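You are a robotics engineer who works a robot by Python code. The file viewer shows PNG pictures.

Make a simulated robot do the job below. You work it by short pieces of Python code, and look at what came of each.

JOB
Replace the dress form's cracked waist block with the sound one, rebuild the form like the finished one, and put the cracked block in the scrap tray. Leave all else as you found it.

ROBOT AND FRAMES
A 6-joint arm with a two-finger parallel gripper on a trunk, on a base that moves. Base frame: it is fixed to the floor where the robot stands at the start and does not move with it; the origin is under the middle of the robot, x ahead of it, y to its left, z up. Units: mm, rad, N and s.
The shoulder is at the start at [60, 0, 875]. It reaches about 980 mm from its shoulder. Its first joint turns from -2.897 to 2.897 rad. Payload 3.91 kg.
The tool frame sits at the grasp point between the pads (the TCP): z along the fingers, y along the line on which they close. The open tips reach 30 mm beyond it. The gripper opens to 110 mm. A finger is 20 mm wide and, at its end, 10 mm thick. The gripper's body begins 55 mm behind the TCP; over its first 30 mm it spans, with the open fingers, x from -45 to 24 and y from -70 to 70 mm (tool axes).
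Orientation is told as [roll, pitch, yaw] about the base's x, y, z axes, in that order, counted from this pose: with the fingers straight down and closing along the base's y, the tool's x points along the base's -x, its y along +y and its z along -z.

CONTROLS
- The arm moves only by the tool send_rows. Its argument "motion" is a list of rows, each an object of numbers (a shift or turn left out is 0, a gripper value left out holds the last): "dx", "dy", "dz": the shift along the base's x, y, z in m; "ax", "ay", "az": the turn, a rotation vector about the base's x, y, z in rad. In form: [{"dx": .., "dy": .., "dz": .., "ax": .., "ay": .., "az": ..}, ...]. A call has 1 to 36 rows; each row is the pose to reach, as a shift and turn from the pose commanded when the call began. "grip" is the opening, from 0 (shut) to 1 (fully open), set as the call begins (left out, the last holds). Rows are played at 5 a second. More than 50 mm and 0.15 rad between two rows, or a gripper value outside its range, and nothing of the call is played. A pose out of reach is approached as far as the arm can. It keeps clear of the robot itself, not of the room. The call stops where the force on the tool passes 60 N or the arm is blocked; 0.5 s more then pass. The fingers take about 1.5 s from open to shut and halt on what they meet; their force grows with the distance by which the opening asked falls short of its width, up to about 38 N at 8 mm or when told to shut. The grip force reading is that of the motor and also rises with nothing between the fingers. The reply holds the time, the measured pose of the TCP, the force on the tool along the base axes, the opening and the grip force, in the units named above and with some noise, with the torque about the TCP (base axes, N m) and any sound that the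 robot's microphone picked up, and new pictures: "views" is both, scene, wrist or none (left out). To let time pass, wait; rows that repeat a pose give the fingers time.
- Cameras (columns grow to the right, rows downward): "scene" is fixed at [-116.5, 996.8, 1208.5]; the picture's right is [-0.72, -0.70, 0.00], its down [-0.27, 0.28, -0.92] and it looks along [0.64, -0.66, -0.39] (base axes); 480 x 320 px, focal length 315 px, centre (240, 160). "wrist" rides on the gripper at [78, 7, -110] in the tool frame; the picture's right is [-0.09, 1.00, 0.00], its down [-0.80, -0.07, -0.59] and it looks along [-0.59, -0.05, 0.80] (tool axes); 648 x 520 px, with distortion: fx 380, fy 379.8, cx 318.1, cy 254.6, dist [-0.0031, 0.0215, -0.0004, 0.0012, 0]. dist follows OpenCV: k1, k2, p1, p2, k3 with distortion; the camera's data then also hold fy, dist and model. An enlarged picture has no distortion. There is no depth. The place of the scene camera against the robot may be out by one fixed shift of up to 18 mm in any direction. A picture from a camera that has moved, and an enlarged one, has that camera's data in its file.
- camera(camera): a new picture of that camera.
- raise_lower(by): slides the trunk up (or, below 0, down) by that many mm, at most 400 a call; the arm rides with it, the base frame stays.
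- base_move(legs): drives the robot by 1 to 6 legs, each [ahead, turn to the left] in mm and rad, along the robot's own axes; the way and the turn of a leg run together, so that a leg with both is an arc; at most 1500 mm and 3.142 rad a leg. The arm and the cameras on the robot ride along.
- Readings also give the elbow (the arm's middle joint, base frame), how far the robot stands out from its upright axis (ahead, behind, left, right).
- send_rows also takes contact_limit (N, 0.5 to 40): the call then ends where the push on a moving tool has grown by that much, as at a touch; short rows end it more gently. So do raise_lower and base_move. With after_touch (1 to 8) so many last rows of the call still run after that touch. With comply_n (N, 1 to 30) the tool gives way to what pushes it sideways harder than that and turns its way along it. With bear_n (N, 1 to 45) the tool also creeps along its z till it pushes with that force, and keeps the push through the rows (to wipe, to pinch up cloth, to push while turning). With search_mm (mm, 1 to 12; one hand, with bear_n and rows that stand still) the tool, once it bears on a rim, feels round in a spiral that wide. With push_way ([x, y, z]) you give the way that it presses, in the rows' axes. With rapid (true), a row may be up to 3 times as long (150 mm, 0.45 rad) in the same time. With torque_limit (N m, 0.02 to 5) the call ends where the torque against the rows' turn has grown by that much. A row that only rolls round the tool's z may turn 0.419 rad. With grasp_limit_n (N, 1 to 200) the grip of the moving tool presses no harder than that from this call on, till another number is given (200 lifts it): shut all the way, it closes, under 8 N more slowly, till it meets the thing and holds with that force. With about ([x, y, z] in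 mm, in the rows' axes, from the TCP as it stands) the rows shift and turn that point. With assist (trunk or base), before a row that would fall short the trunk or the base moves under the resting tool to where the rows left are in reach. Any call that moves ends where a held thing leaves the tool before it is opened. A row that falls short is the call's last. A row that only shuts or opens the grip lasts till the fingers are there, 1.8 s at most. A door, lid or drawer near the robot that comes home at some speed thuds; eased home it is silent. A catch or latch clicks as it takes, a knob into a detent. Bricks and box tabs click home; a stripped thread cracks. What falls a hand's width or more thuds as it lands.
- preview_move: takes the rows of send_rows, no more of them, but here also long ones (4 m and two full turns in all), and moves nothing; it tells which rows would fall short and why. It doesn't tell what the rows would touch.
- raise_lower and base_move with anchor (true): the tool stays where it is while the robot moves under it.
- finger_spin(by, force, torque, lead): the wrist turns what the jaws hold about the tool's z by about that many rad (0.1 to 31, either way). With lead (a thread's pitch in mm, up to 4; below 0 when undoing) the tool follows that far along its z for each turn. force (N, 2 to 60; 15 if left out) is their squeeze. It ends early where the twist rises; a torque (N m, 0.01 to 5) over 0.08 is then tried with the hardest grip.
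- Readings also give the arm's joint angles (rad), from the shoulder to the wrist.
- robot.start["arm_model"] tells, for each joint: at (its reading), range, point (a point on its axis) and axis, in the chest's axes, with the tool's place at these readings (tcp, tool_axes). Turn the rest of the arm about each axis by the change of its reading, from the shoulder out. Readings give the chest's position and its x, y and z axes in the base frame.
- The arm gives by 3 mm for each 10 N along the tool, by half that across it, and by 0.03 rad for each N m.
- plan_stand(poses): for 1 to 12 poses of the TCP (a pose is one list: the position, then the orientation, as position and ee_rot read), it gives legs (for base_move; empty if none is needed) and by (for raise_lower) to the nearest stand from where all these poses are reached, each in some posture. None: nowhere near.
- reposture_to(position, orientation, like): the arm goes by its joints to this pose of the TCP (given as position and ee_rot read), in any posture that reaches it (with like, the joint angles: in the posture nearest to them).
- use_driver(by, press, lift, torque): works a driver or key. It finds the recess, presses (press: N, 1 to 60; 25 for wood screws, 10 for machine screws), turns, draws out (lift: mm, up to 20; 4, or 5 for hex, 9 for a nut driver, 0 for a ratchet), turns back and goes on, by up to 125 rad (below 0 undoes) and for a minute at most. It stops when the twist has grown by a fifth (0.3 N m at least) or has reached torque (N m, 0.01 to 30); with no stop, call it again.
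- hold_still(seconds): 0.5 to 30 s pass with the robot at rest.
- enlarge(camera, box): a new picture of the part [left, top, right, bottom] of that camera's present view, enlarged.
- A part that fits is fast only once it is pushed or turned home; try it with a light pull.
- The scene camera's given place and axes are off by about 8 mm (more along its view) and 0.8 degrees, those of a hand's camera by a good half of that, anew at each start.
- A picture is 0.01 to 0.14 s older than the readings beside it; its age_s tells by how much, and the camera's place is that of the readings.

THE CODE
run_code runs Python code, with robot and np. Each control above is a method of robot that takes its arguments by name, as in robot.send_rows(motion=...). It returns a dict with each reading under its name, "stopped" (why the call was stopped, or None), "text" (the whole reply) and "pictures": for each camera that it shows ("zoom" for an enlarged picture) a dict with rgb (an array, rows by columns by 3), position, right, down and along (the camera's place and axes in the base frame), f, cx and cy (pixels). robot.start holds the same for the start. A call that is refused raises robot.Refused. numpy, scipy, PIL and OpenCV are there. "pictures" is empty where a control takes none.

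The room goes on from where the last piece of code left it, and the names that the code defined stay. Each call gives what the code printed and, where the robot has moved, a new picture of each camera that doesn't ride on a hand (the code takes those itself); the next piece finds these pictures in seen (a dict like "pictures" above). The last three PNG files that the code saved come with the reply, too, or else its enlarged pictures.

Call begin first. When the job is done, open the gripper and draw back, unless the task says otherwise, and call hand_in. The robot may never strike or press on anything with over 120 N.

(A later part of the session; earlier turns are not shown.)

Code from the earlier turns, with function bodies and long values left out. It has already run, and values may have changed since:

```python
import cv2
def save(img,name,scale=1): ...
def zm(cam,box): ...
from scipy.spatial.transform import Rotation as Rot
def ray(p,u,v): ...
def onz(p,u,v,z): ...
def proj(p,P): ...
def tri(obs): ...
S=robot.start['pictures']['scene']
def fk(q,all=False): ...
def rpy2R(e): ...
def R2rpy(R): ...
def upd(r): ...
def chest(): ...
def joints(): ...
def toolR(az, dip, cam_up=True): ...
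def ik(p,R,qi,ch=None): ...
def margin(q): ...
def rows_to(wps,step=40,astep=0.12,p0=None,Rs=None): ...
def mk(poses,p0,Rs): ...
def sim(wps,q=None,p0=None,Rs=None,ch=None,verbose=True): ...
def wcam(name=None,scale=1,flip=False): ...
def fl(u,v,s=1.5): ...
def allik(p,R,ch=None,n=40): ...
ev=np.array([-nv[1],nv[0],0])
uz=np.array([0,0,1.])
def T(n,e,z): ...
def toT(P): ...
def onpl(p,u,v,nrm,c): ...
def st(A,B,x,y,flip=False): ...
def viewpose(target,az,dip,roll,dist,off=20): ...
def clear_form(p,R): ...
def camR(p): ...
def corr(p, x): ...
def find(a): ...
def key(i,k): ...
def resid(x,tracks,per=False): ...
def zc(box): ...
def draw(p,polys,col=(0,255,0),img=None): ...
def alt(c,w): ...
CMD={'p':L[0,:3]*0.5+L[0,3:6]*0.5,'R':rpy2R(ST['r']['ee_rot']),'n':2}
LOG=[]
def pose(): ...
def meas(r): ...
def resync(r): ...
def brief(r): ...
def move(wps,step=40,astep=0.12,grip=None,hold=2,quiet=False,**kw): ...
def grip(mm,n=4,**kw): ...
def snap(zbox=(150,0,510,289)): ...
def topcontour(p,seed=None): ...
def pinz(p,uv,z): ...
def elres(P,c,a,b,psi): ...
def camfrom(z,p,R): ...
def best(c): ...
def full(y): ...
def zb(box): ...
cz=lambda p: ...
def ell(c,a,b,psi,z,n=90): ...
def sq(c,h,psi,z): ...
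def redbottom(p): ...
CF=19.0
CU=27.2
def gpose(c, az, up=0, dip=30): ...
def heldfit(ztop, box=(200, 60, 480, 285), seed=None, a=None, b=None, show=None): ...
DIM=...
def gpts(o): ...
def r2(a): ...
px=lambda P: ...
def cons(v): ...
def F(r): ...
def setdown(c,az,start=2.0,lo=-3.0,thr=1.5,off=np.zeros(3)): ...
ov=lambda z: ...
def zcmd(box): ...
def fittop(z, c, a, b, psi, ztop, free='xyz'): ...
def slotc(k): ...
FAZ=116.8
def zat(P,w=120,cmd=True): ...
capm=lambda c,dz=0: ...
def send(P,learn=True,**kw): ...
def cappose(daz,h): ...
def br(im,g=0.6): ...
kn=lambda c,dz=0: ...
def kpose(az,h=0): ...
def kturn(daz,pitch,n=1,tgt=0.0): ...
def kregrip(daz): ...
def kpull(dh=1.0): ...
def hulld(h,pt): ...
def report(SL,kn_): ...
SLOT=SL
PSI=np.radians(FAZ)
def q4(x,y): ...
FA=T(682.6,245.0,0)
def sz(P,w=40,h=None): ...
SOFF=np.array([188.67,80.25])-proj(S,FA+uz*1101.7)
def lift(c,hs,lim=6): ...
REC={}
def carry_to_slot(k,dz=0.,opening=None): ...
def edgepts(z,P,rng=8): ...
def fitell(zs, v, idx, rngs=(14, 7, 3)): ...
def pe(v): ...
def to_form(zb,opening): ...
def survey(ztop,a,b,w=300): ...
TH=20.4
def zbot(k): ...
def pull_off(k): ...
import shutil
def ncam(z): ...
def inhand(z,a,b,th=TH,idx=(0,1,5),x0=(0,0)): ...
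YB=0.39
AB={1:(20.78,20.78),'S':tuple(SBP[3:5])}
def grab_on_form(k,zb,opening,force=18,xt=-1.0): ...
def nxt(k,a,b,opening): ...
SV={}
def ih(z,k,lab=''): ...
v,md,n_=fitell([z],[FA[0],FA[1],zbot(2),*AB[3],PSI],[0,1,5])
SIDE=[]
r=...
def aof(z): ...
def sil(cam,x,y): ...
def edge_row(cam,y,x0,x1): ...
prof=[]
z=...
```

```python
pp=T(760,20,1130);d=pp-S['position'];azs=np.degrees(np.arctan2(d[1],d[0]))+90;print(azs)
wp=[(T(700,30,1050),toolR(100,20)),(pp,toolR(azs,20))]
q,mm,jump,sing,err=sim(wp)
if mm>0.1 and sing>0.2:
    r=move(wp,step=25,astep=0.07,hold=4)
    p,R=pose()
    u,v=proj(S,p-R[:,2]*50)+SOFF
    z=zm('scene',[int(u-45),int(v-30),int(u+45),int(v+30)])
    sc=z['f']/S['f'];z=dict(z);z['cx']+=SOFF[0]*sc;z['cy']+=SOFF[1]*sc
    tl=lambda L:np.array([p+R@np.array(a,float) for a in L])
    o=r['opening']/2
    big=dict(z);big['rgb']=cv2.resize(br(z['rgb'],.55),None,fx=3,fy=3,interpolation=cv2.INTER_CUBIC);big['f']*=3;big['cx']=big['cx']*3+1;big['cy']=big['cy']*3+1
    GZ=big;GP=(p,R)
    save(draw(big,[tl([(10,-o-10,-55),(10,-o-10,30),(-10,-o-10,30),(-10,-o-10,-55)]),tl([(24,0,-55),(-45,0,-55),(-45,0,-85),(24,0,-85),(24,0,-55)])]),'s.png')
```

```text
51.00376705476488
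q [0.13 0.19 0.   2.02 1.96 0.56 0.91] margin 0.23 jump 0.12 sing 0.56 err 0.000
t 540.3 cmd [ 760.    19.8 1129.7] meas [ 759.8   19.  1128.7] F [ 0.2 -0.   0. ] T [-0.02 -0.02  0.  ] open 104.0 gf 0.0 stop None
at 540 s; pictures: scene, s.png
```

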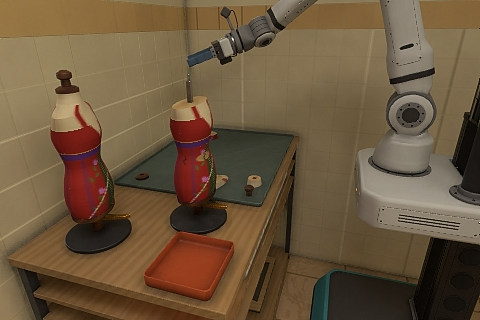

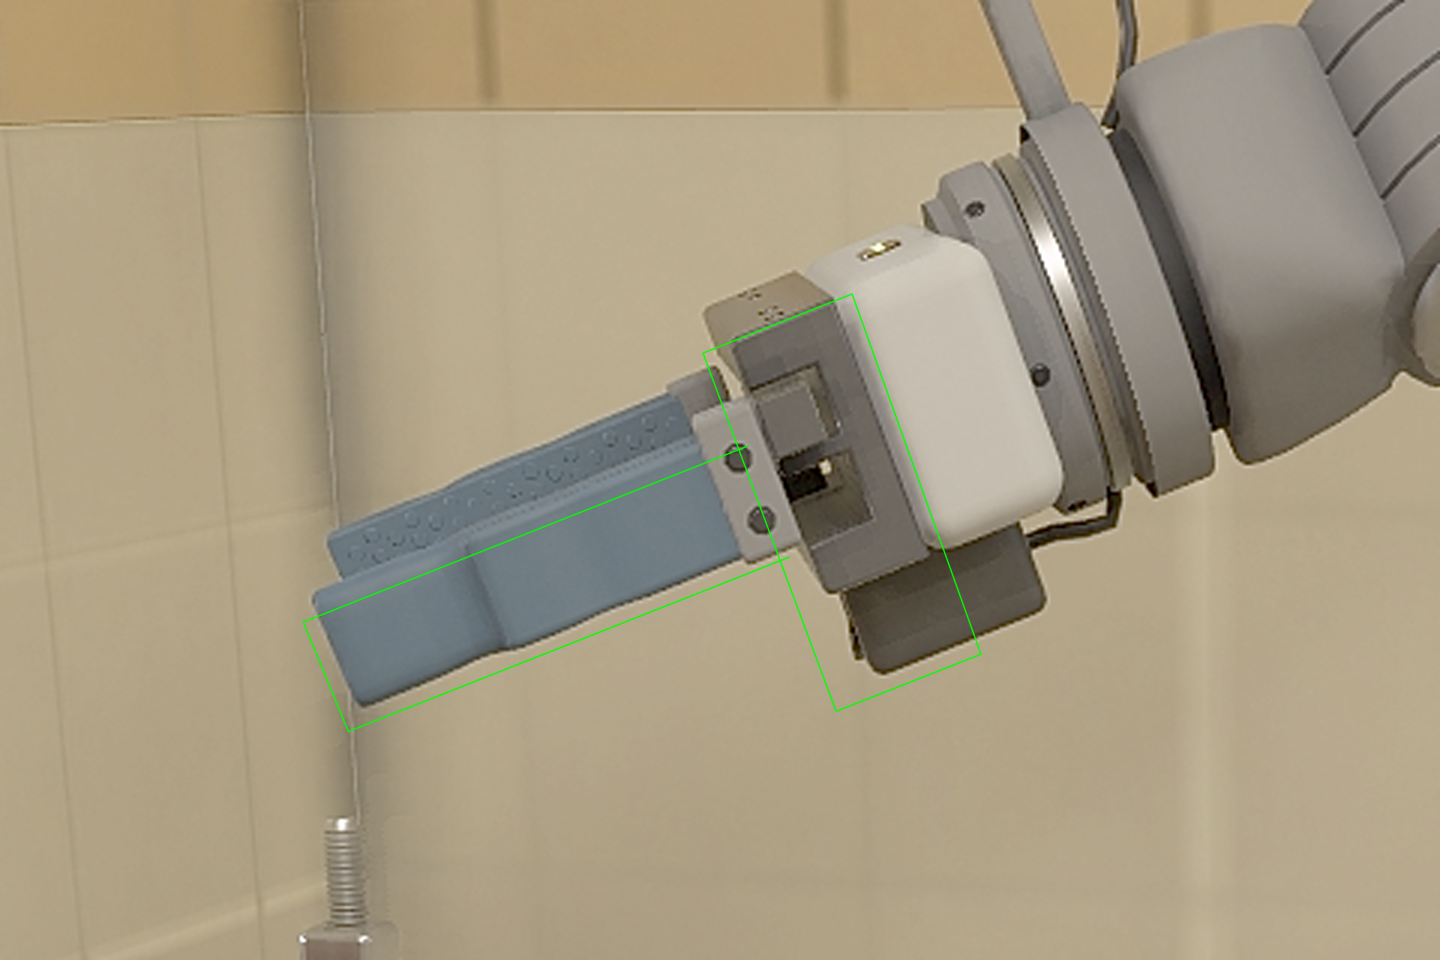

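```python
GEO={'dip':30,'CF':19.0,'CU':27.2}
def geo(kind):
    global CF,CU
    GEO.update(dict(dip=18,CF=27.5,CU=26.8) if kind=='stack' else dict(dip=30,CF=19.0,CU=27.2));CF,CU=GEO['CF'],GEO['CU']
def gpose(c,az,up=0):
    f=np.array([np.cos(np.radians(az)),np.sin(np.radians(az)),0])
    return np.array(c,float)-GEO['CF']*f+(GEO['CU']+up)*uz,toolR(az,GEO['dip'])
SL={k:v for k,v in SLOT.items() if k not in(3,4)}
SL[5]=(872,5,82);SL[6]=(640,-135,95);SL[7]=(835,-160,72);SL[8]=(780,-295,50)
DIM[5]=(71,50.5)
report(SL,(580,85));SLOT=SL
geo('stack')
c,az=slotc(5);p,R=gpose(c,az);print(ik(p,R,[0.3,1.1,0,1.4,1.4,1.1,0.6]))
ZB5=zbot(5)
wp=[gpose(T(683,90,ZB5),FAZ,70),gpose(T(682.8,245-40,ZB5),FAZ,15)];sim(wp)
r=move(wp,step=20,astep=0.07,hold=4,grip=1.0)
def stackfit(z,lab=''):
    v,md,n_=fitell([ncam(z)],[XG[0],XG[1],3*TH,*AB[3],0.],[0,1,5],rngs=(20,10,4));print(lab,'x %.2f y %.2f yaw %.2f'%(v[0],v[1],np.degrees(v[5])),round(md,2),n_);return v
SBOX=[130,0,530,321]
z=zcmd(SBOX);v,md,n_=fitell([z],[FA[0],FA[1],zbot(2),*AB[3],PSI],[0,1,5]);print(pe(v),md,n_,CMD['n'])
save(br(draw(z,[ell(v[:2],*v[3:],v[2])]),.85),'z.png',1.3)
save(br(sz(FA+uz*1020,110)['rgb'],.85),'s.png',1.5)
```

```text
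cap [977.  72.  65.] near [(301, 'S'), (387, 9)] knob 235 wall 426 rim 415 32 m 0.82 0.0
1 [585   5 120] near [(228, 9), (322, 'cap')] knob 34 wall 296 rim 21 92 m 0.64 0.0
2 [715  45 100] near [(17, 1), (189, 'cap')] knob 64 wall 334 rim 139 15 m 0.78 0.0
5 [872   5  82] near [(38, 'cap'), (39, 2)] knob 194 wall 317 rim 278 62 m 0.91 0.0
6 [ 640 -135   95] near [(59, 2), (63, 1)] knob 155 wall 158 rim 50 202 m 0.77 0.0
7 [ 835 -160   72] near [(37, 6), (47, 5)] knob 266 wall 174 rim 245 236 m 0.92 0.0
8 [ 780 -295   50] near [(24, 9), (42, 7)] knob 344 wall 110 rim 190 381 m 0.98 0.0
9 [ 612 -368   45] near [(72, 8), (115, 6)] knob 375 wall 56 rim 18 453 m 0.73 0.0
S [ 925. -390.   37.] near [(14, 8), (121, 7)] knob 459 wall 59 rim 330 476 m 0.7 0.0
(array([0.28855281, 1.21560119, 0.        , 1.37162457, 1.67000874, 1.13833547, 0.58318209]), np.float64(1.2424884618419205e-15))
q [0.03 0.54 0.   1.81 1.33 1.37 0.81] margin 0.44 jump 0.13 sing 0.68 err 0.000
t 546.0 cmd [ 683.   177.6 1029.7] meas [ 683.8  178.1 1029.2] F [ 0.1  0.3 -0.3] T [-0.03  0.    0.01] open 110.1 gf 0.1 stop None
n 681.73 e 245.28 z 1049.20 a 70.00 b 31.05 yaw 117.05 0.08270886102915007 166 6
at 546 s; pictures: scene, z.png, s.png
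```

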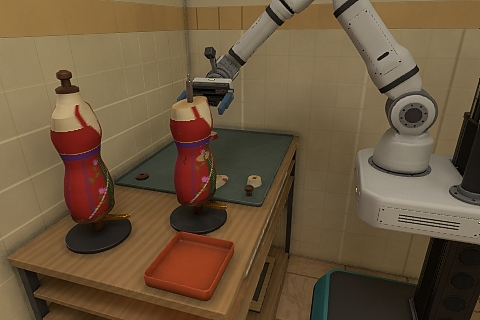

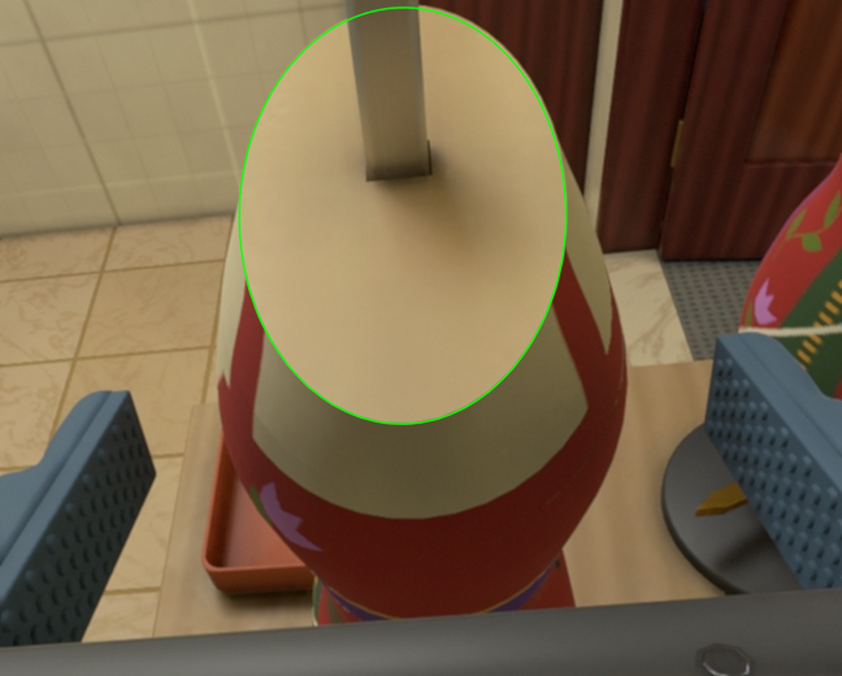

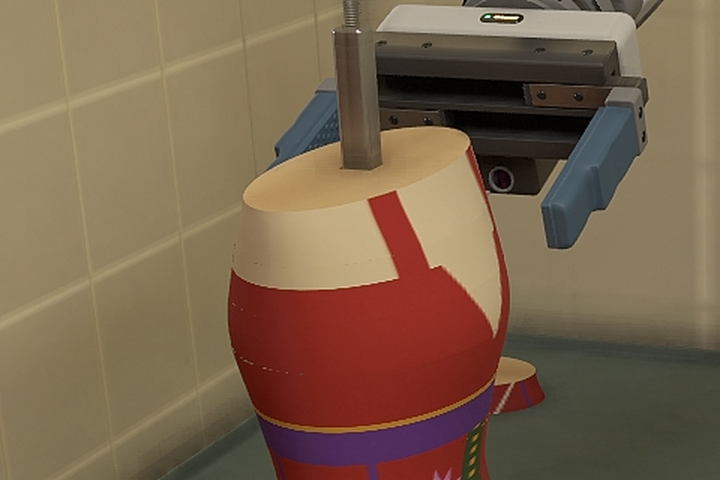

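```python
XG=(0,0)
c=T(682.4,245.0,ZB5)
r=move([gpose(c-15*ev,FAZ,0)],step=6,hold=3,contact_limit=2.5);assert not r['stopped']
z=zcmd(SBOX);v,md,n_=fitell([z],[FA[0],FA[1],zbot(2),*AB[3],PSI],[0,1,5]);print(pe(v),md,n_)
c=T(toT(v[:3])[0]+YB,toT(v[:3])[1],ZB5)
r=move([gpose(c,FAZ,0)],step=3,hold=4,contact_limit=2.5);assert not r['stopped']
za=zcmd(SBOX);v=stackfit(za,'pre')
save(br(draw(ncam(za),[ell(v[:2],*v[3:],v[2])]),.85),'z.png',1.3)
save(br(sz(FA+uz*1020-20*ev,90)['rgb'],.7),'s.png',2)
```

```text
t 547.9 cmd [ 682.5  202.7 1014.8] meas [ 683.4  203.7 1014.9] F [-0.4  0.3 -0.2] T [-0.02  0.   -0.01] open 110.1 gf 0.1 stop None
n 681.05 e 245.29 z 1049.20 a 70.00 b 31.05 yaw 117.21 0.08404063188742199 152
t 550.1 cmd [ 681.6  217.8 1014.8] meas [ 682.9  217.8 1014.7] F [ 0.1 -0.   0.4] T [ 0.   -0.01 -0.01] open 110.1 gf 0.1 stop None
pre x 0.27 y 0.41 yaw 0.43 0.09 162
at 550 s; pictures: scene, z.png, s.png
```

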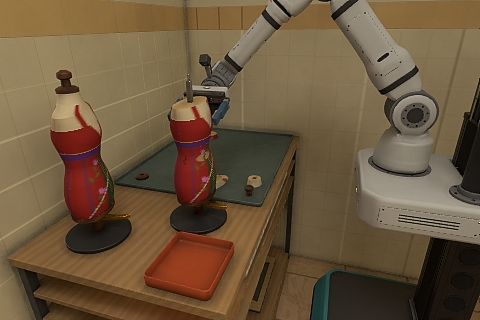

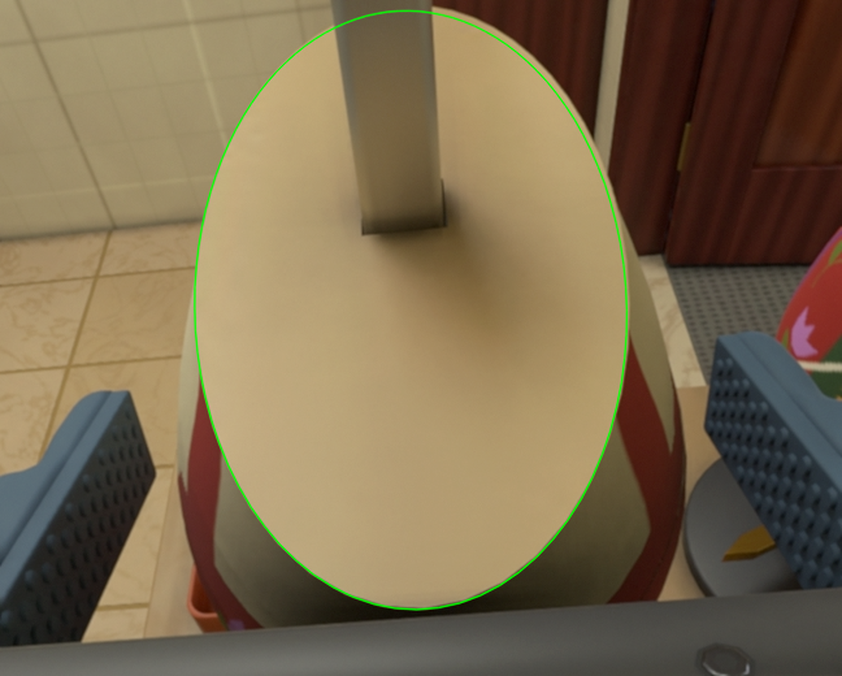

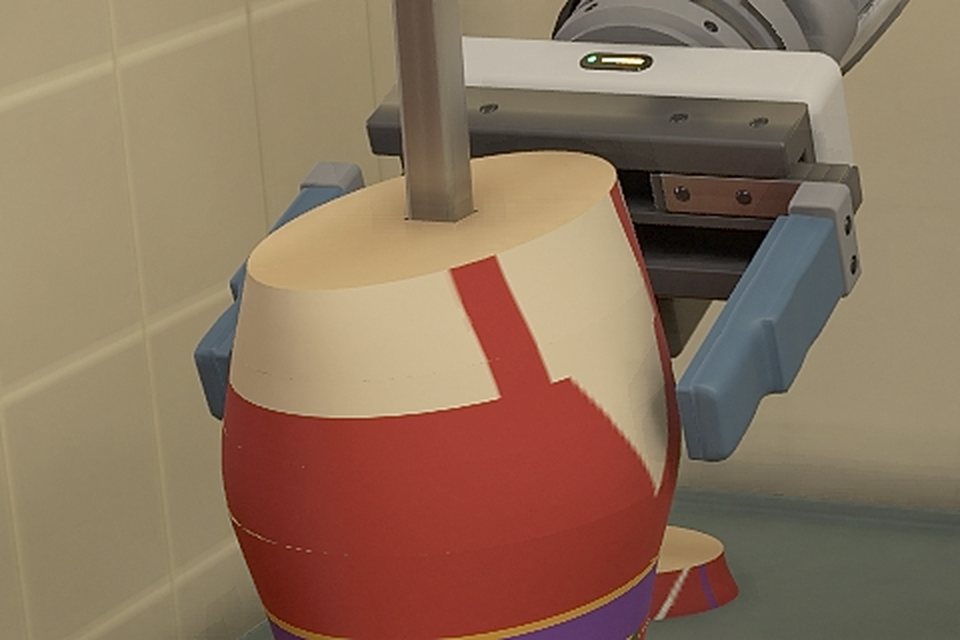

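```python
r=grip(0,8,grasp_limit_n=32);brief(r)
for it in range(3):
    f=F(r)
    if abs(f[0])<0.9 and abs(f[1])<0.9:break
    c=c+T(np.clip(f[0]*0.25,-1,1),np.clip(f[1]*0.2,-.6,.6),0)
    r=send([gpose(c,FAZ,0)]*5,learn=False);brief(r)
zg=zcmd(SBOX);stackfit(zg,'gripped')
REC[5]=dict(c=c,zb=ZB5,pre=za,grip=zg,width=r['opening'])
CMD['n']=16
ok=lift(c,[1.5,3,6])
stackfit(zcmd(SBOX),'lifted')
s1=sz(FA+uz*1020-20*ev,90)
r=upd(robot.hold_still(seconds=10));brief(r)
stackfit(zcmd(SBOX),'after 10 s')
save(br(np.hstack([s1['rgb'],sz(FA+uz*1020-20*ev,90)['rgb']]),.7),'s.png',1.5)
```

```text
t 552.5 cmd [ 681.6  217.8 1014.8] meas [ 682.9  217.4 1014.3] F [ 0.2 -0.1  0.7] T [ 0.03  0.01 -0.02] open 98.0 gf 29.8 stop None
gripped x 0.74 y 0.95 yaw 0.37 0.09 162
[(1.5, [-0.1, -1.5, -3.0]), (3, [-0.1, -0.8, -2.8]), (6, [-0.0, -0.5, -2.6])]
lifted x 0.66 y 0.96 yaw 0.40 0.1 162
t 565.5 cmd [ 681.4  217.8 1020.8] meas [ 682.8  218.8 1019.8] F [-0.  -0.3 -2.4] T [-0.05 -0.01  0.  ] open 98.0 gf 30.5 stop None
after 10 s x 0.69 y 0.96 yaw 0.39 0.1 161
at 566 s; pictures: scene, s.png
```

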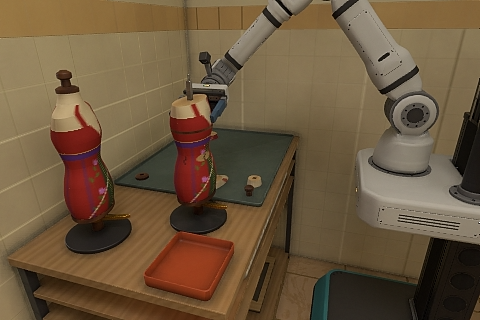

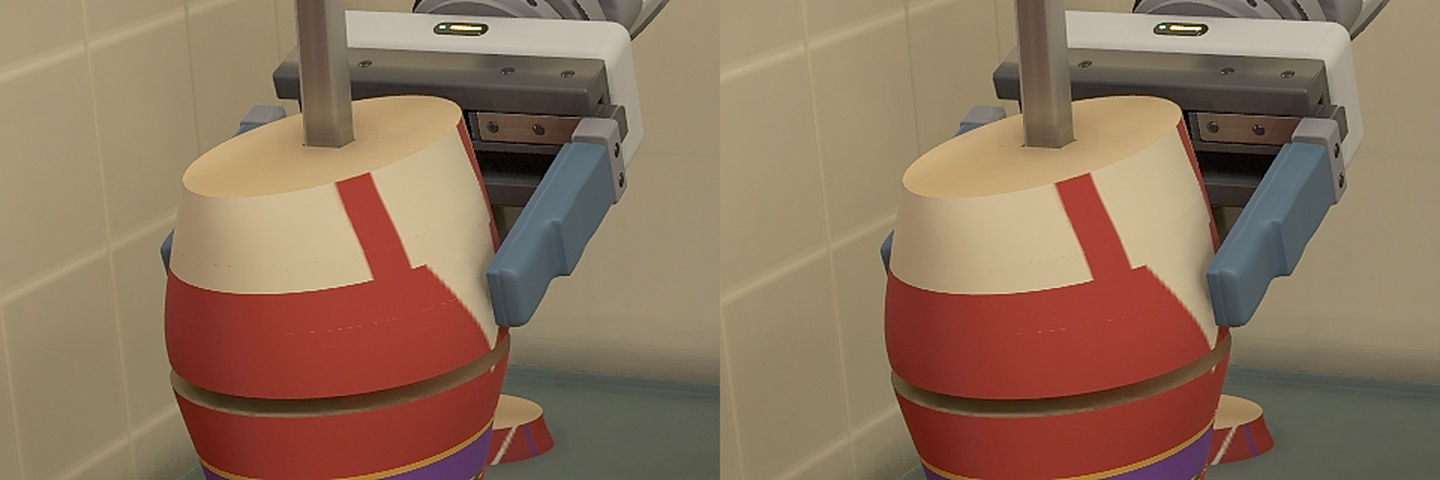

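```python
top=1098.5-ZB5
ok=lift(c,[25,45,65,85,top-6],lim=7)
REC[5]['z_in']=zcmd(SBOX);stackfit(REC[5]['z_in'],'in')
if ok:
    ok=lift(c,[top+2],lim=7);REC[5]['z_stud']=zcmd(SBOX);stackfit(REC[5]['z_stud'],'stud')
    r=upd(robot.hold_still(seconds=10));brief(r);stackfit(zcmd(SBOX),'after 10 s')
save(br(sz(FA+uz*1110-20*ev,110)['rgb'],.7),'s.png',2)
save(br(zcmd(SBOX)['rgb'],.85),'z.png')
```

```text
[(25, [2.4, -1.9, -3.8]), (45, [2.7, -1.7, -3.9]), (65, [1.6, 0.2, -2.8]), (85, [0.1, -2.1, -2.7]), (104.5, [1.7, -0.6, -3.2])]
in x 0.58 y 0.95 yaw 0.40 0.1 163
[(112.5, [0.2, 0.3, -2.4])]
stud x 0.59 y 0.97 yaw 0.42 0.11 165
t 584.7 cmd [ 681.4  217.8 1127.3] meas [ 681.   217.7 1125.4] F [-0.  -0.  -2.5] T [-0.05 -0.02 -0.02] open 98.0 gf 30.0 stop None
after 10 s x 0.67 y 0.96 yaw 0.40 0.1 163
at 585 s; pictures: scene, s.png, z.png
```

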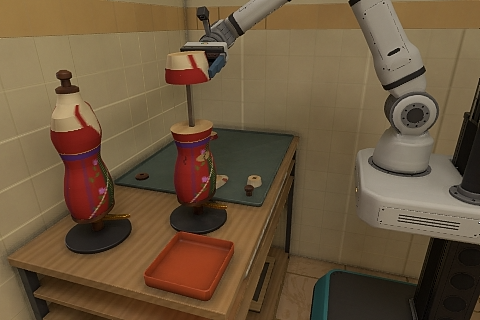

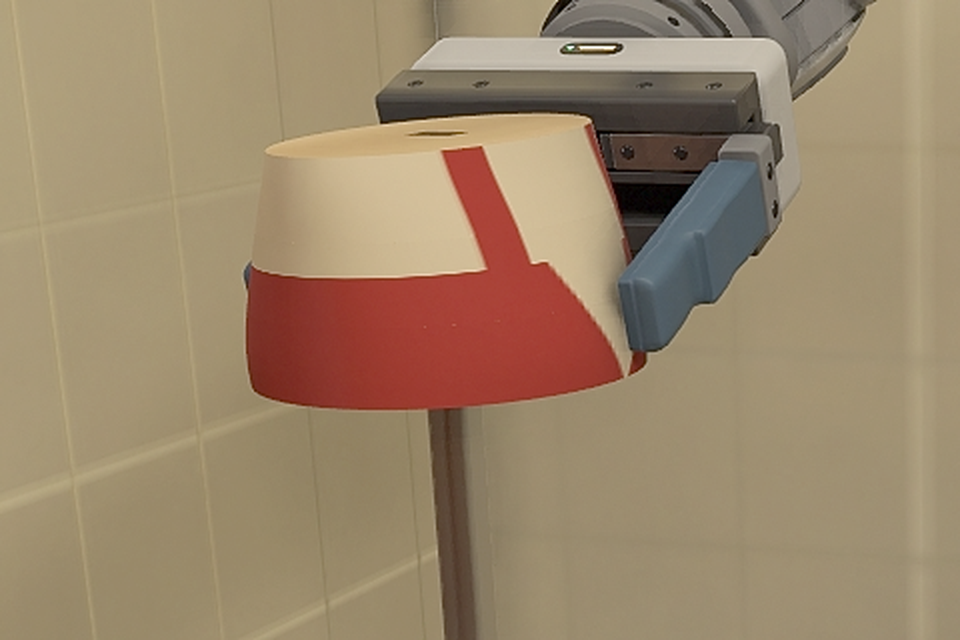

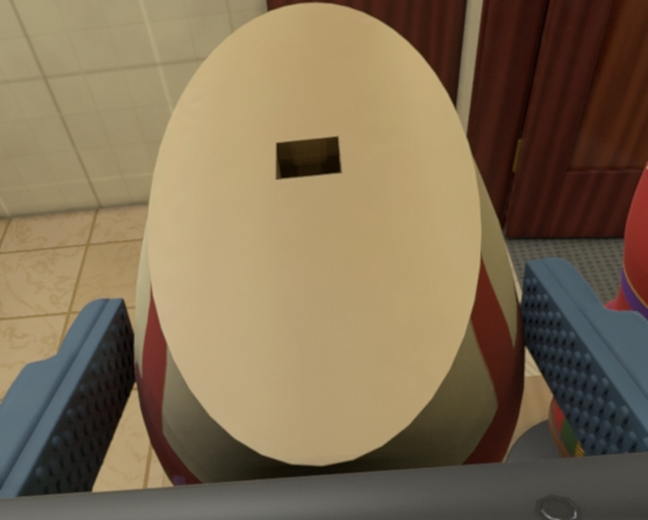

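```python
def smooth(wp,vmax=16,amax=0.04,hold=2,**kw):
    r=None
    for pb,Rb in wp:
        pa,Ra=pose();rv=Rot.from_matrix(Rb@Ra.T).as_rotvec()
        n=int(np.ceil(1.57*max(np.linalg.norm(pb-pa)/vmax,np.linalg.norm(rv)/amax)))+2
        n=min(n,34)
        t=(1-np.cos(np.pi*np.arange(1,n+1)/n))/2
        P=[(pa+(pb-pa)*s_,Rot.from_rotvec(rv*s_).as_matrix()@Ra) for s_ in t]
        r=send(P+[P[-1]]*hold,**kw)
        if r['stopped']:brief(r);return r
    return r
assert lift(c,[top+30],lim=7)
REC[5]['z_free']=zcmd(SBOX);stackfit(REC[5]['z_free'],'free')
sc,saz=slotc(5)
wp=[gpose(T(700,80,ZB5+top+30),FAZ),gpose(sc,saz,200),gpose(sc,saz,12)]
sim(wp)
for w_ in wp:
    r=smooth([w_]);brief(r);assert not r['stopped'];stackfit(zcmd(SBOX))
u,v=proj(S,sc+uz*40);save(br(zm('scene',[int(u-45),int(v-30),int(u+45),int(v+30)])['rgb'],.7),'s.png',1.5)
wcam('w.png');
```

```text
[(140.5, [-0.0, 0.2, -2.2])]
free x 0.69 y 0.95 yaw 0.39 0.09 163
q [0.29 1.19 0.   1.39 1.66 1.14 0.59] margin 0.35 jump 0.08 sing 1.13 err 0.000
t 591.2 cmd [ 700.    52.5 1155.3] meas [ 699.8   53.  1155.5] F [-0.2  0.1 -2.6] T [-0.05 -0.01 -0.03] open 98.0 gf 30.0 stop None
 x 0.73 y 0.95 yaw 0.38 0.09 164
t 597.9 cmd [856.3 -17.6 950.2] meas [858.  -18.4 949.7] F [ 0.1  0.1 -2.4] T [-0.06  0.04 -0.02] open 98.0 gf 29.1 stop None
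 x 0.82 y 0.93 yaw 0.39 0.1 176
t 602.6 cmd [856.3 -17.6 762.2] meas [856.5 -16.8 761.7] F [-0.1 -0.2 -2.5] T [-0.03  0.07 -0.01] open 98.0 gf 30.1 stop None
 x 0.86 y 0.99 yaw 0.44 0.09 166
at 603 s; pictures: scene, s.png, w.png
```

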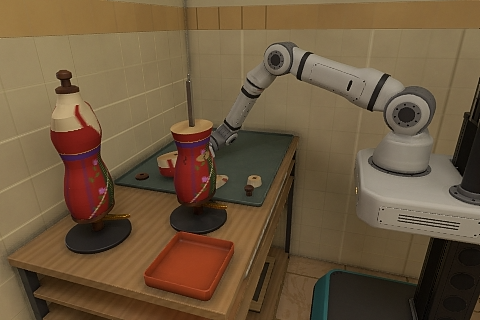

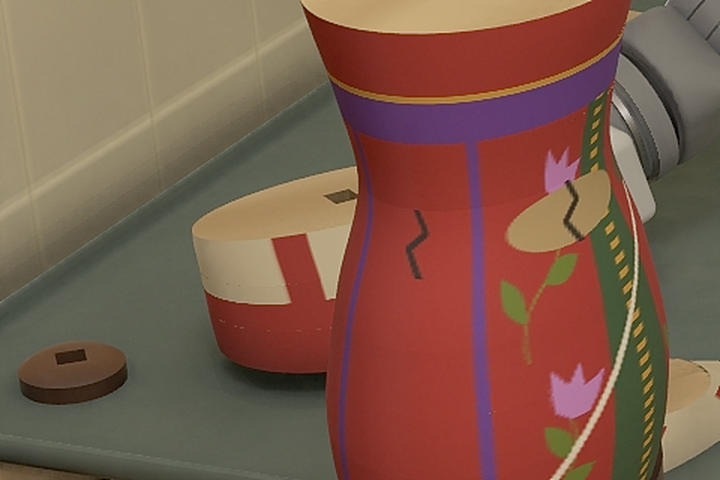

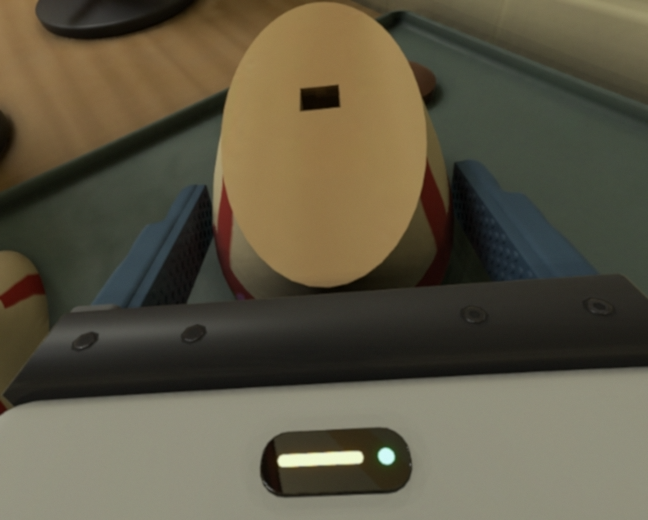

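```python
h=setdown(sc,saz,start=2.5,thr=3.0);assert h is not None
stackfit(zcmd(SBOX),'down')
REC[5].update(sc=sc,saz=saz,sh=h,open=110)
r=grip(110,6);brief(r)
REC[5]['rel']=zcmd(SBOX);stackfit(REC[5]['rel'],'released')
fz=np.array([np.cos(np.radians(saz)),np.sin(np.radians(saz)),0])
r=move([gpose(sc-12*fz,saz,10)],step=4,hold=1,contact_limit=3)
r=move([gpose(sc-30*fz,saz,70),gpose(sc-30*fz,saz,130)],step=12,hold=3)
wcam('w.png')
geo('block')
nxt(6,63,49.3,110)
```

```text
f0 [-0.2  0.1 -2.4] [(2.0, 0.1), (1.5, 0.3), (1.0, -0.4), (0.5, 0.3), (0.0, -0.1), (-0.5, 0.0), (-1.0, -0.1), (-1.5, -0.1), (-2.0, 0.3), (-2.5, 3.2)]
down x 1.06 y 0.97 yaw 0.41 0.09 176
t 615.2 cmd [856.3 -17.6 747.7] meas [855.6 -17.6 749.1] F [-0.6  0.   0.8] T [-0.07  0.04 -0.05] open 110.2 gf 0.1 stop None
released x 0.98 y 1.19 yaw 0.64 0.1 163
t 616.8 cmd [849.5 -27.4 760.2] meas [849.3 -26.5 760.8] F [-0.5  0.9 -0.4] T [ 0.02  0.04 -0.03] open 110.2 gf 0.0 stop None
t 619.8 cmd [839.2 -42.2 880.2] meas [838.7 -42.3 883.2] F [-0.  -0.1 -0.1] T [ 0.01 -0.    0.03] open 110.2 gf 0.1 stop None
n 681.45 e 246.82 z 986.22 a 62.90 b 50.44 yaw 116.46 0.10133861203915329 410
at 626 s; pictures: scene, w.png, z.png
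```

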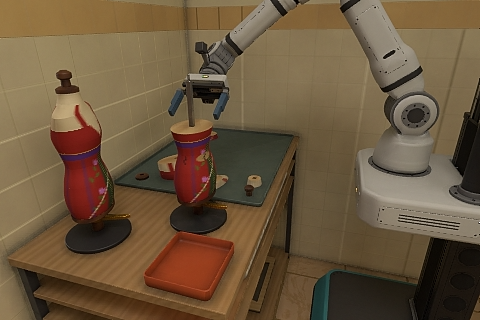

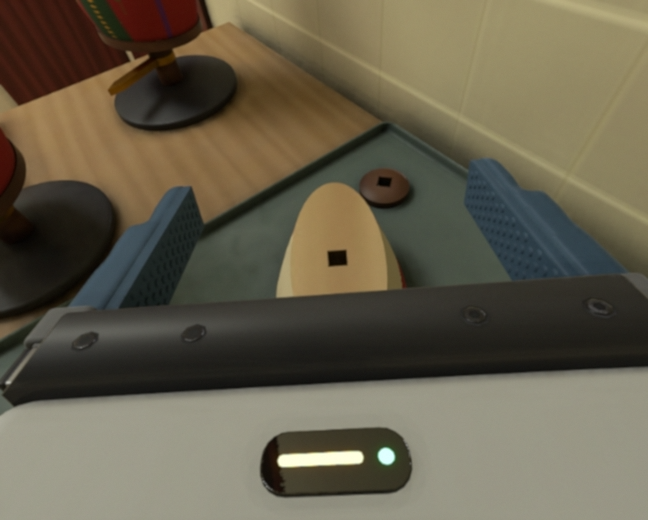

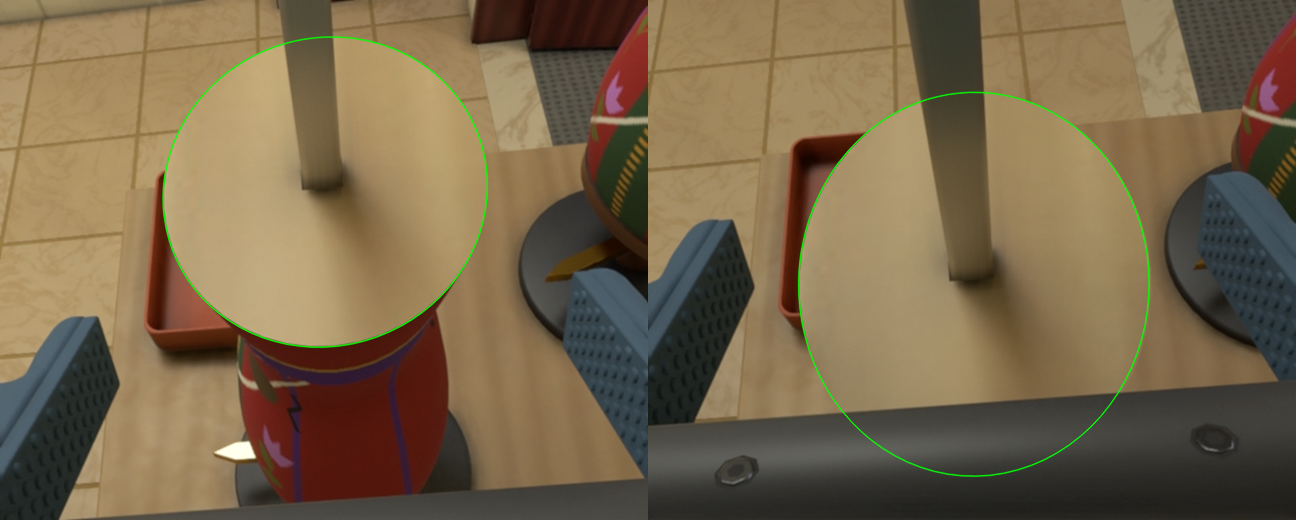

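```python
L=np.array(LOG);print(len(L))
def uniq(L):
    return L[np.r_[True,np.abs(np.diff(L[:,3:6]+L[:,:3],axis=0)).sum(1)>0.01]]
for a,b in [(0,100),(100,200),(200,300),(300,len(L)-60),(len(L)-60,len(L)-25),(len(L)-25,len(L))]:
    if b>a:
        U=uniq(L[a:b]);print(a,b,len(U),U[:,3:].mean(0).round(2),U[:,3:6].std(0).round(2))
print(L[-28:].round(1))
```

```text
291
0 100 98 [-0.08  0.14  0.1   1.9  -0.14  1.92] [1.02 0.76 0.91]
100 200 90 [-0.23  0.29  0.24  3.25 -2.35  3.22] [0.93 0.83 0.94]
200 300 89 [ 0.09  0.82  0.6   1.18 -0.79  2.67] [0.75 0.82 0.92]
231 266 35 [ 0.06  0.65  0.38  1.48 -1.86  1.3 ] [0.82 0.69 0.87]
266 291 24 [ 0.23  0.56  0.36 -2.01  0.11  2.38] [0.71 0.76 1.03]
[[ 681.4  217.8 1020.8    1.2    0.8   -0.4    2.7   -6.2    1. ]
 [ 681.4  217.8 1039.8    0.6    0.2   -0.5    0.4   -5.9    1. ]
 [ 681.4  217.8 1059.8    1.2    0.3   -1.1    0.1   -7.7    0.8]
 [ 681.4  217.8 1079.8    0.8    0.3   -0.7    1.1   -5.4    1.5]
 [ 681.4  217.8 1099.8    1.5   -0.6   -0.8    1.3   -5.4    1.5]
 [ 681.4  217.8 1119.3    1.1    0.1    0.4   -0.4    0.7    1.8]
 [ 681.4  217.8 1127.3    0.3    0.4   -1.5   -1.3    0.2    3.6]
 [ 681.4  217.8 1155.3    1.3    0.9   -0.1   -0.6   -0.8    2.8]
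 [ 700.    52.5 1155.3   -0.2    0.5    0.2   -1.3   -1.     3.6]
 [ 856.3  -17.6  950.2    1.7   -0.9   -0.5   -2.1    4.2    1.7]
 [ 856.3  -17.6  762.2    0.1    0.8   -0.5   -2.3    0.8    2.2]
 [ 856.3  -17.6  752.7    0.4    0.5    0.1   -1.8    1.     2.9]
 [ 856.3  -17.6  752.2    0.5    2.     0.5   -2.2    0.4    2.3]
 [ 856.3  -17.6  751.7   -0.1    1.1    0.    -2.2    0.4    2.3]
 [ 856.3  -17.6  751.2   -0.1    1.1    0.5   -2.2    0.4    2.3]
 [ 856.3  -17.6  750.7   -0.6   -0.    -0.9   -2.2    0.4    2.3]
 [ 856.3  -17.6  750.2   -0.4    0.1   -0.4   -2.2    0.4    2.3]
 [ 856.3  -17.6  749.7   -0.     0.9    0.7   -2.2    0.4    2.3]
 [ 856.3  -17.6  749.2    0.1    1.9   -0.1   -4.1    0.4    3. ]
 [ 856.3  -17.6  748.7    0.1    1.9    0.5   -2.2    0.4    2.3]
 [ 856.3  -17.6  748.2   -0.7    0.1    0.7   -4.2    0.4    2.3]
 [ 856.3  -17.6  747.7   -0.5   -0.1    1.1   -4.1    1.4    2.9]
 [ 856.3  -17.6  747.7   -0.7    0.     1.4   -2.5   -1.9    2.9]
 [ 849.5  -27.4  760.2   -0.2    0.9    0.6   -2.     0.7    2.2]
 [ 839.2  -42.2  880.2   -0.5   -0.1    3.    -2.8    1.2    3.3]
 [ 683.    71.  1055.2   -0.3    0.5    2.7   -2.3    1.     2.2]
 [ 682.6  151.  1019.8    0.9    0.2    1.5   -2.4    1.4    1.7]
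 [ 682.6  211.  1029.8    1.1    2.1    0.6   -3.2    1.7    0.9]]
at 626 s; pictures: none, as the robot has not moved
```

```python
HBOX=[130,0,530,321]
def lift(c,hs,lim=6,follow=None):
    out=[]
    for h in hs:
        r=move([gpose(c,FAZ,h)],step=5,hold=3,quiet=True,contact_limit=lim);out.append((round(float(h),1),F(r).round(1).tolist()))
        if r['stopped'] or np.abs(F(r)).max()>lim:print('HALT',out);return False
        f=F(r)
        if follow is not None and np.abs(f[:2]).max()>1.0:
            c+=T(*np.clip(f[:2]*0.2,-.5,.5),0)
    print(out);return True
def pull_off(k):
    c=REC[k]['c'].copy();zb=REC[k]['zb']
    top=1098.5-zb
    assert lift(c,[1.5,4,10],follow=1)
    v=ih(zcmd(HBOX),k,'lifted');assert abs(v[0]+1)<2.5,'not following'
    assert lift(c,list(np.arange(30,top-10,25))+[top-4],follow=1)
    REC[k]['z_in']=zcmd(HBOX);REC[k]['cexit']=c.copy()
    assert lift(c,[top+2])
    REC[k]['z_stud']=zcmd(HBOX)
    assert lift(c,[top+28])
    REC[k]['z_free']=zcmd(HBOX);ih(REC[k]['z_free'],k,'free');print('exit',toT(c).round(2))
    save(br(np.hstack([REC[k][a]['rgb'] for a in('z_in','z_stud','z_free')]),.85),'z2.png',0.8)
    save(br(sz(FA+uz*1060,150)['rgb'],.85),'s2.png',1.5)
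AB[6]=(62.4,50.0)
c=grab_on_form(6,zbot(6),110,force=22)
pull_off(6)
```

```text
above n 682.41 e 245.89 z 988.00 a 62.40 b 50.00 yaw 117.17 0.08 136
pre x -0.50 y 0.13 yaw 0.94 0.09 148
t 632.1 cmd [682.8 227.9 994.8] meas [683.1 228.9 995.3] F [ 0.1 -0.3 -0.1] T [-0.01  0.02 -0.01] open 98.0 gf 21.7 stop None
gripped x 0.40 y 0.83 yaw -1.99 0.14 136
[(1.5, [0.5, -0.3, -0.1]), (4.0, [0.1, 0.0, -0.9]), (10.0, [-0.3, 0.1, -0.5])]
lifted x 0.43 y 0.83 yaw -2.06 0.12 133
[(30.0, [-0.0, -0.3, -0.8]), (55.0, [0.4, -0.1, -0.4]), (80.0, [0.4, 0.2, -0.8]), (105.0, [1.8, -0.0, -1.9]), (126.9, [-0.0, -0.2, -0.5])]
[(132.9, [0.0, -0.1, -1.0])]
[(158.9, [0.4, 0.0, -0.7])]
free x 0.39 y 0.79 yaw -1.77 0.1 147
exit [683.17 246.88 967.6 ]
at 647 s; pictures: scene, s.png, z2.png, s2.png
```

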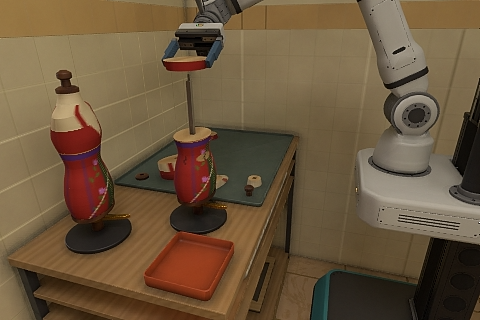

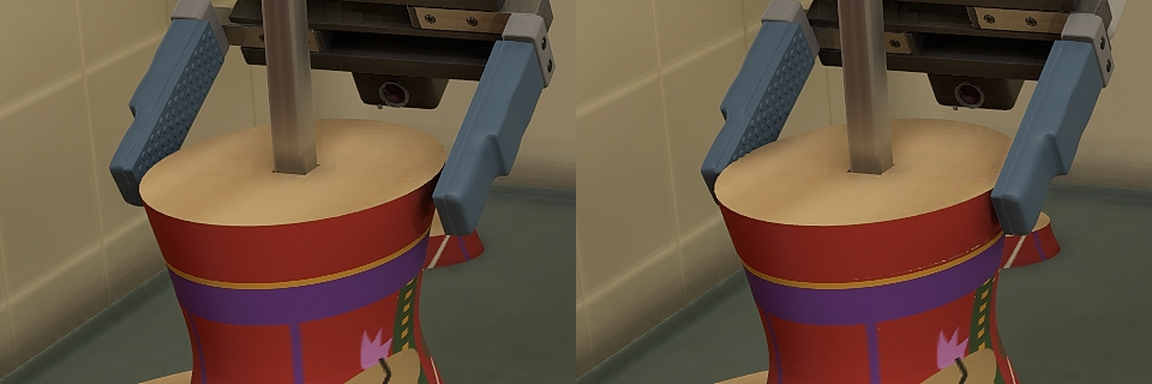

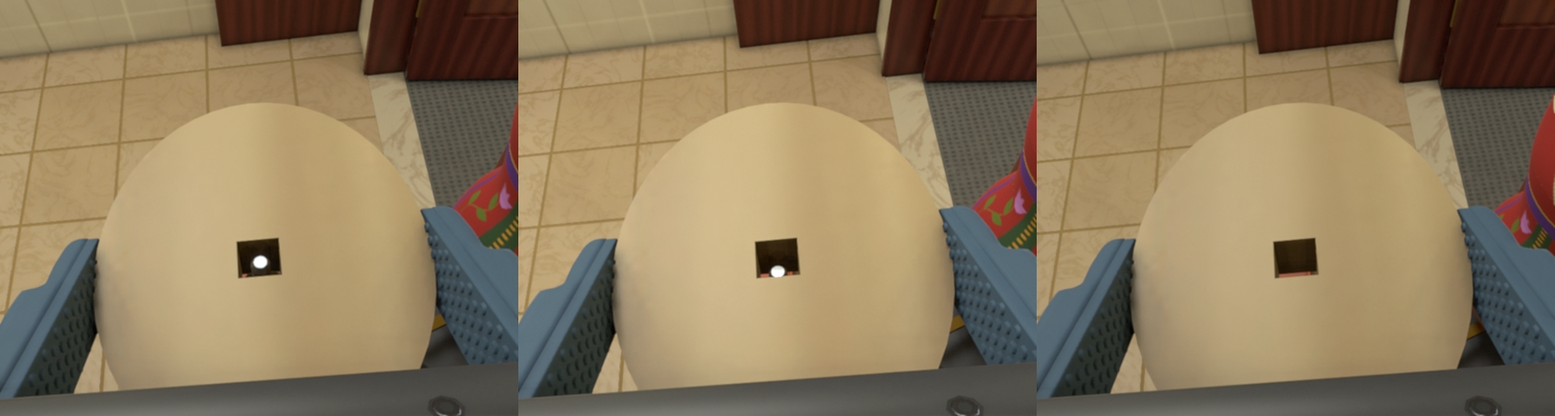

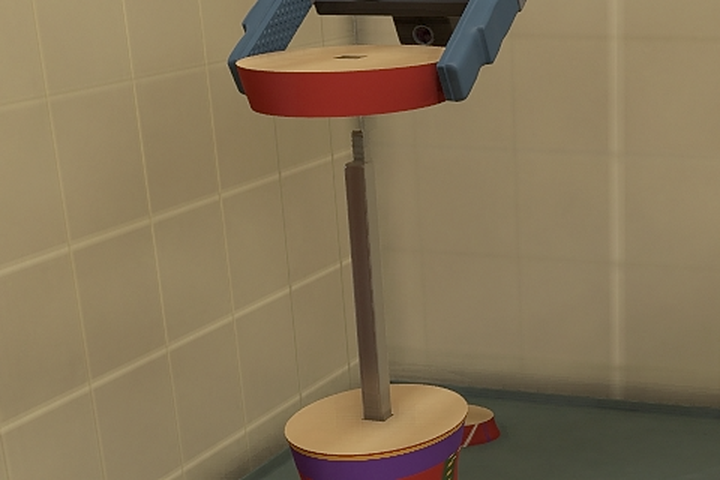

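```python
carry_to_slot(6);shutil.copy('z.png','zc.png')
nxt(7,58,44,104)
```

```text
q [0.65 0.98 0.   1.8  1.13 1.18 0.38] margin 0.44 jump 0.09 sing 1.18 err 0.000
t 655.2 cmd [ 632.9 -152.6  760.6] meas [ 632.6 -151.1  762. ] F [-0.   0.1 -1.1] T [-0.02  0.    0.01] open 98.0 gf 21.3 stop None
f0 [ 0.   0.  -0.6] [(1.5, -0.1), (1.0, 0.0), (0.5, -0.6), (0.0, -0.2), (-0.5, -0.2), (-1.0, -0.4), (-1.5, -0.2), (-2.0, -0.4), (-2.5, 0.6), (-3.0, 0.6)]
t 667.2 cmd [ 632.9 -152.6  747.6] meas [ 632.6 -152.   749.1] F [ 0.2 -0.1 -0.2] T [ 0.02 -0.01  0.  ] open 110.2 gf 0.1 stop None
n 682.33 e 249.66 z 963.72 a 59.73 b 45.98 yaw 116.48 0.08594424415714647 378
at 677 s; pictures: scene, zc.png, z.png
```

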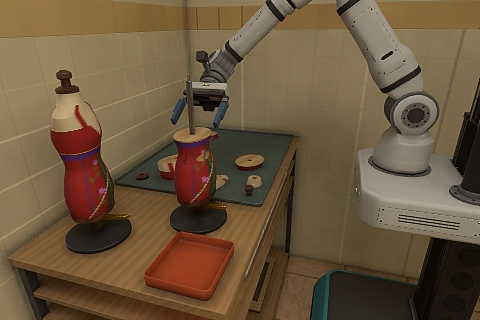

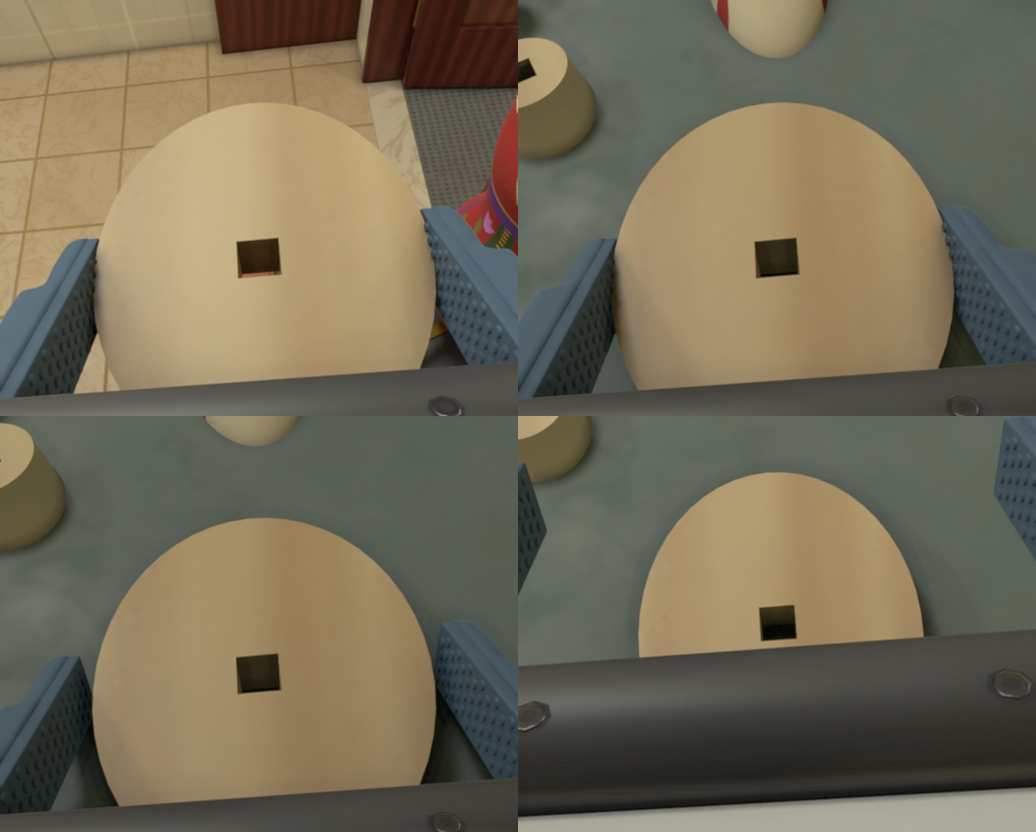

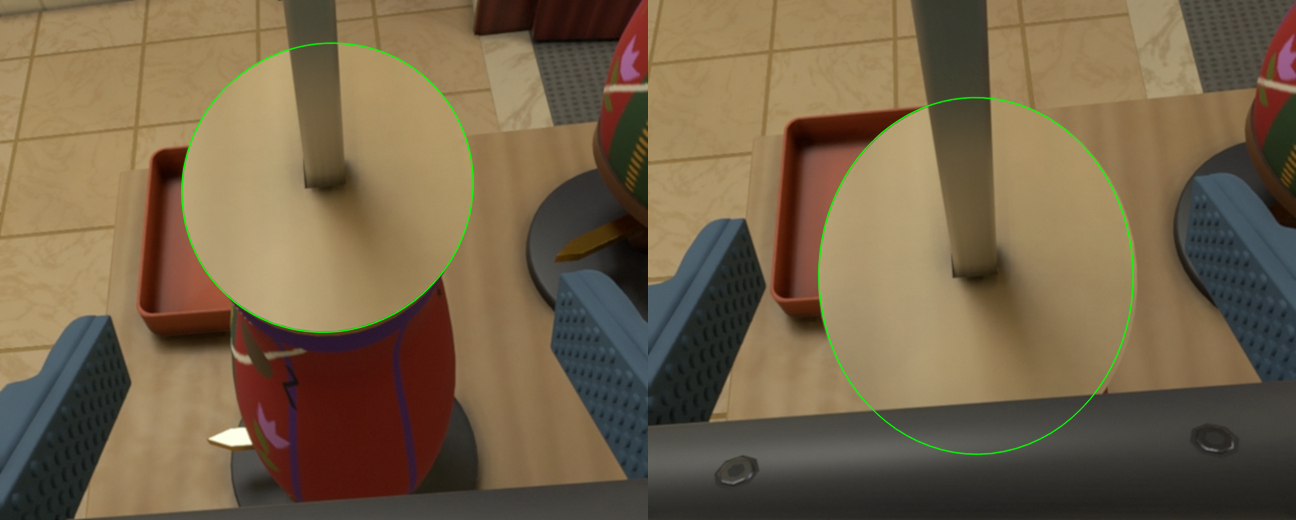

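```python
setdown.__defaults__=(2.0,-5.0,1.5,np.zeros(3))
def survey2(k,a,b):
    zs=[]
    r=move([gpose(FA-60*ev+uz*zbot(k),FAZ,30)],step=15,hold=4,quiet=True);assert not r['stopped']
    z=zat(FA+uz*zbot(k-1),380)
    v,md,n_=fitell([z],[FA[0],FA[1],zbot(k-1),a,b,PSI],[0,1,3,4,5]);print(pe(v),round(md,2),n_)
    AB[k]=(v[3],v[4]);SV[k]=v;return z,v
z,v=survey2(7,58.5,45)
assert abs(toT(v[:3])[1]-245.3)<2.5
c=grab_on_form(7,zbot(7),104,force=22)
pull_off(7)
```

```text
n 682.51 e 248.19 z 967.60 a 59.00 b 45.42 yaw 116.62 0.06 225
Traceback (most recent call last):
  File "code83", line 10, in <module>
    assert abs(toT(v[:3])[1]-245.3)<2.5
           ^^^^^^^^^^^^^^^^^^^^^^^^^^^^
AssertionError
at 678 s; pictures: scene, 657_zoom.png
```

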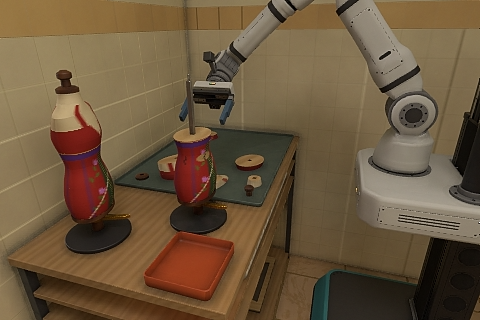

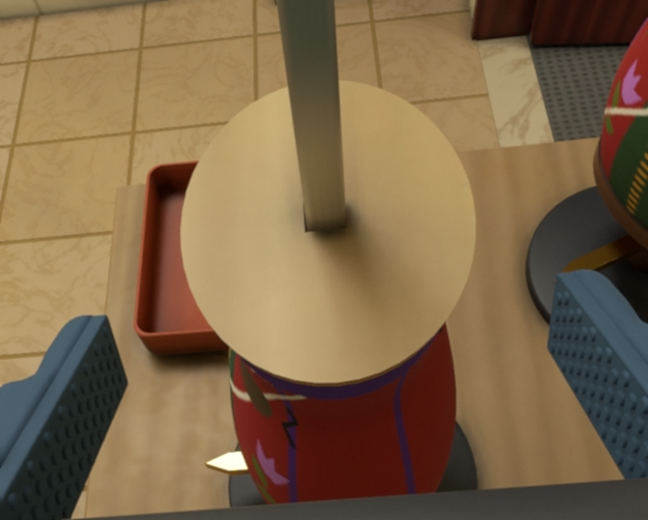

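```python
TH=20.0;inhand.__defaults__=(20.0,(0,1,5),(0,0))
z,v=survey2(7,58.5,45)
assert abs(toT(v[:3])[1]-245.3)<2.5
c=grab_on_form(7,zbot(7),104,force=22)
pull_off(7)
```

```text
n 682.38 e 245.91 z 970.00 a 58.11 b 44.73 yaw 116.61 0.05 225
above n 682.58 e 245.49 z 970.00 a 58.11 b 44.73 yaw 115.93 0.08 143
pre x -0.65 y 1.61 yaw -0.53 0.11 157
pre x -0.78 y -0.00 yaw 0.09 0.09 159
pre x -0.69 y 0.01 yaw 0.07 0.08 161
t 688.7 cmd [682.5 228.2 977.2] meas [682.1 227.8 977.3] F [-0.1 -0.2  0.8] T [-0.01 -0.   -0.02] open 87.4 gf 20.7 stop None
gripped x -1.61 y 0.56 yaw -0.71 0.17 152
[(1.5, [0.2, 0.5, -1.2]), (4.0, [-0.2, 0.0, -0.2]), (10.0, [0.2, 0.0, -0.4])]
lifted x -1.63 y 0.56 yaw -0.82 0.12 142
[(30.0, [-0.2, -2.4, -1.0]), (55.0, [0.4, -0.2, -0.5]), (80.0, [-0.4, 1.2, -0.3]), (105.0, [0.2, -0.0, -0.5]), (130.0, [0.3, -0.4, -0.6]), (144.5, [0.0, -3.0, -1.1])]
[(150.5, [-0.1, 0.2, -0.7])]
[(176.5, [-0.3, -0.0, -0.7])]
free x -1.60 y 0.57 yaw -0.89 0.1 159
exit [682.4  246.45 950.  ]
at 706 s; pictures: scene, s.png, z2.png, s2.png
```

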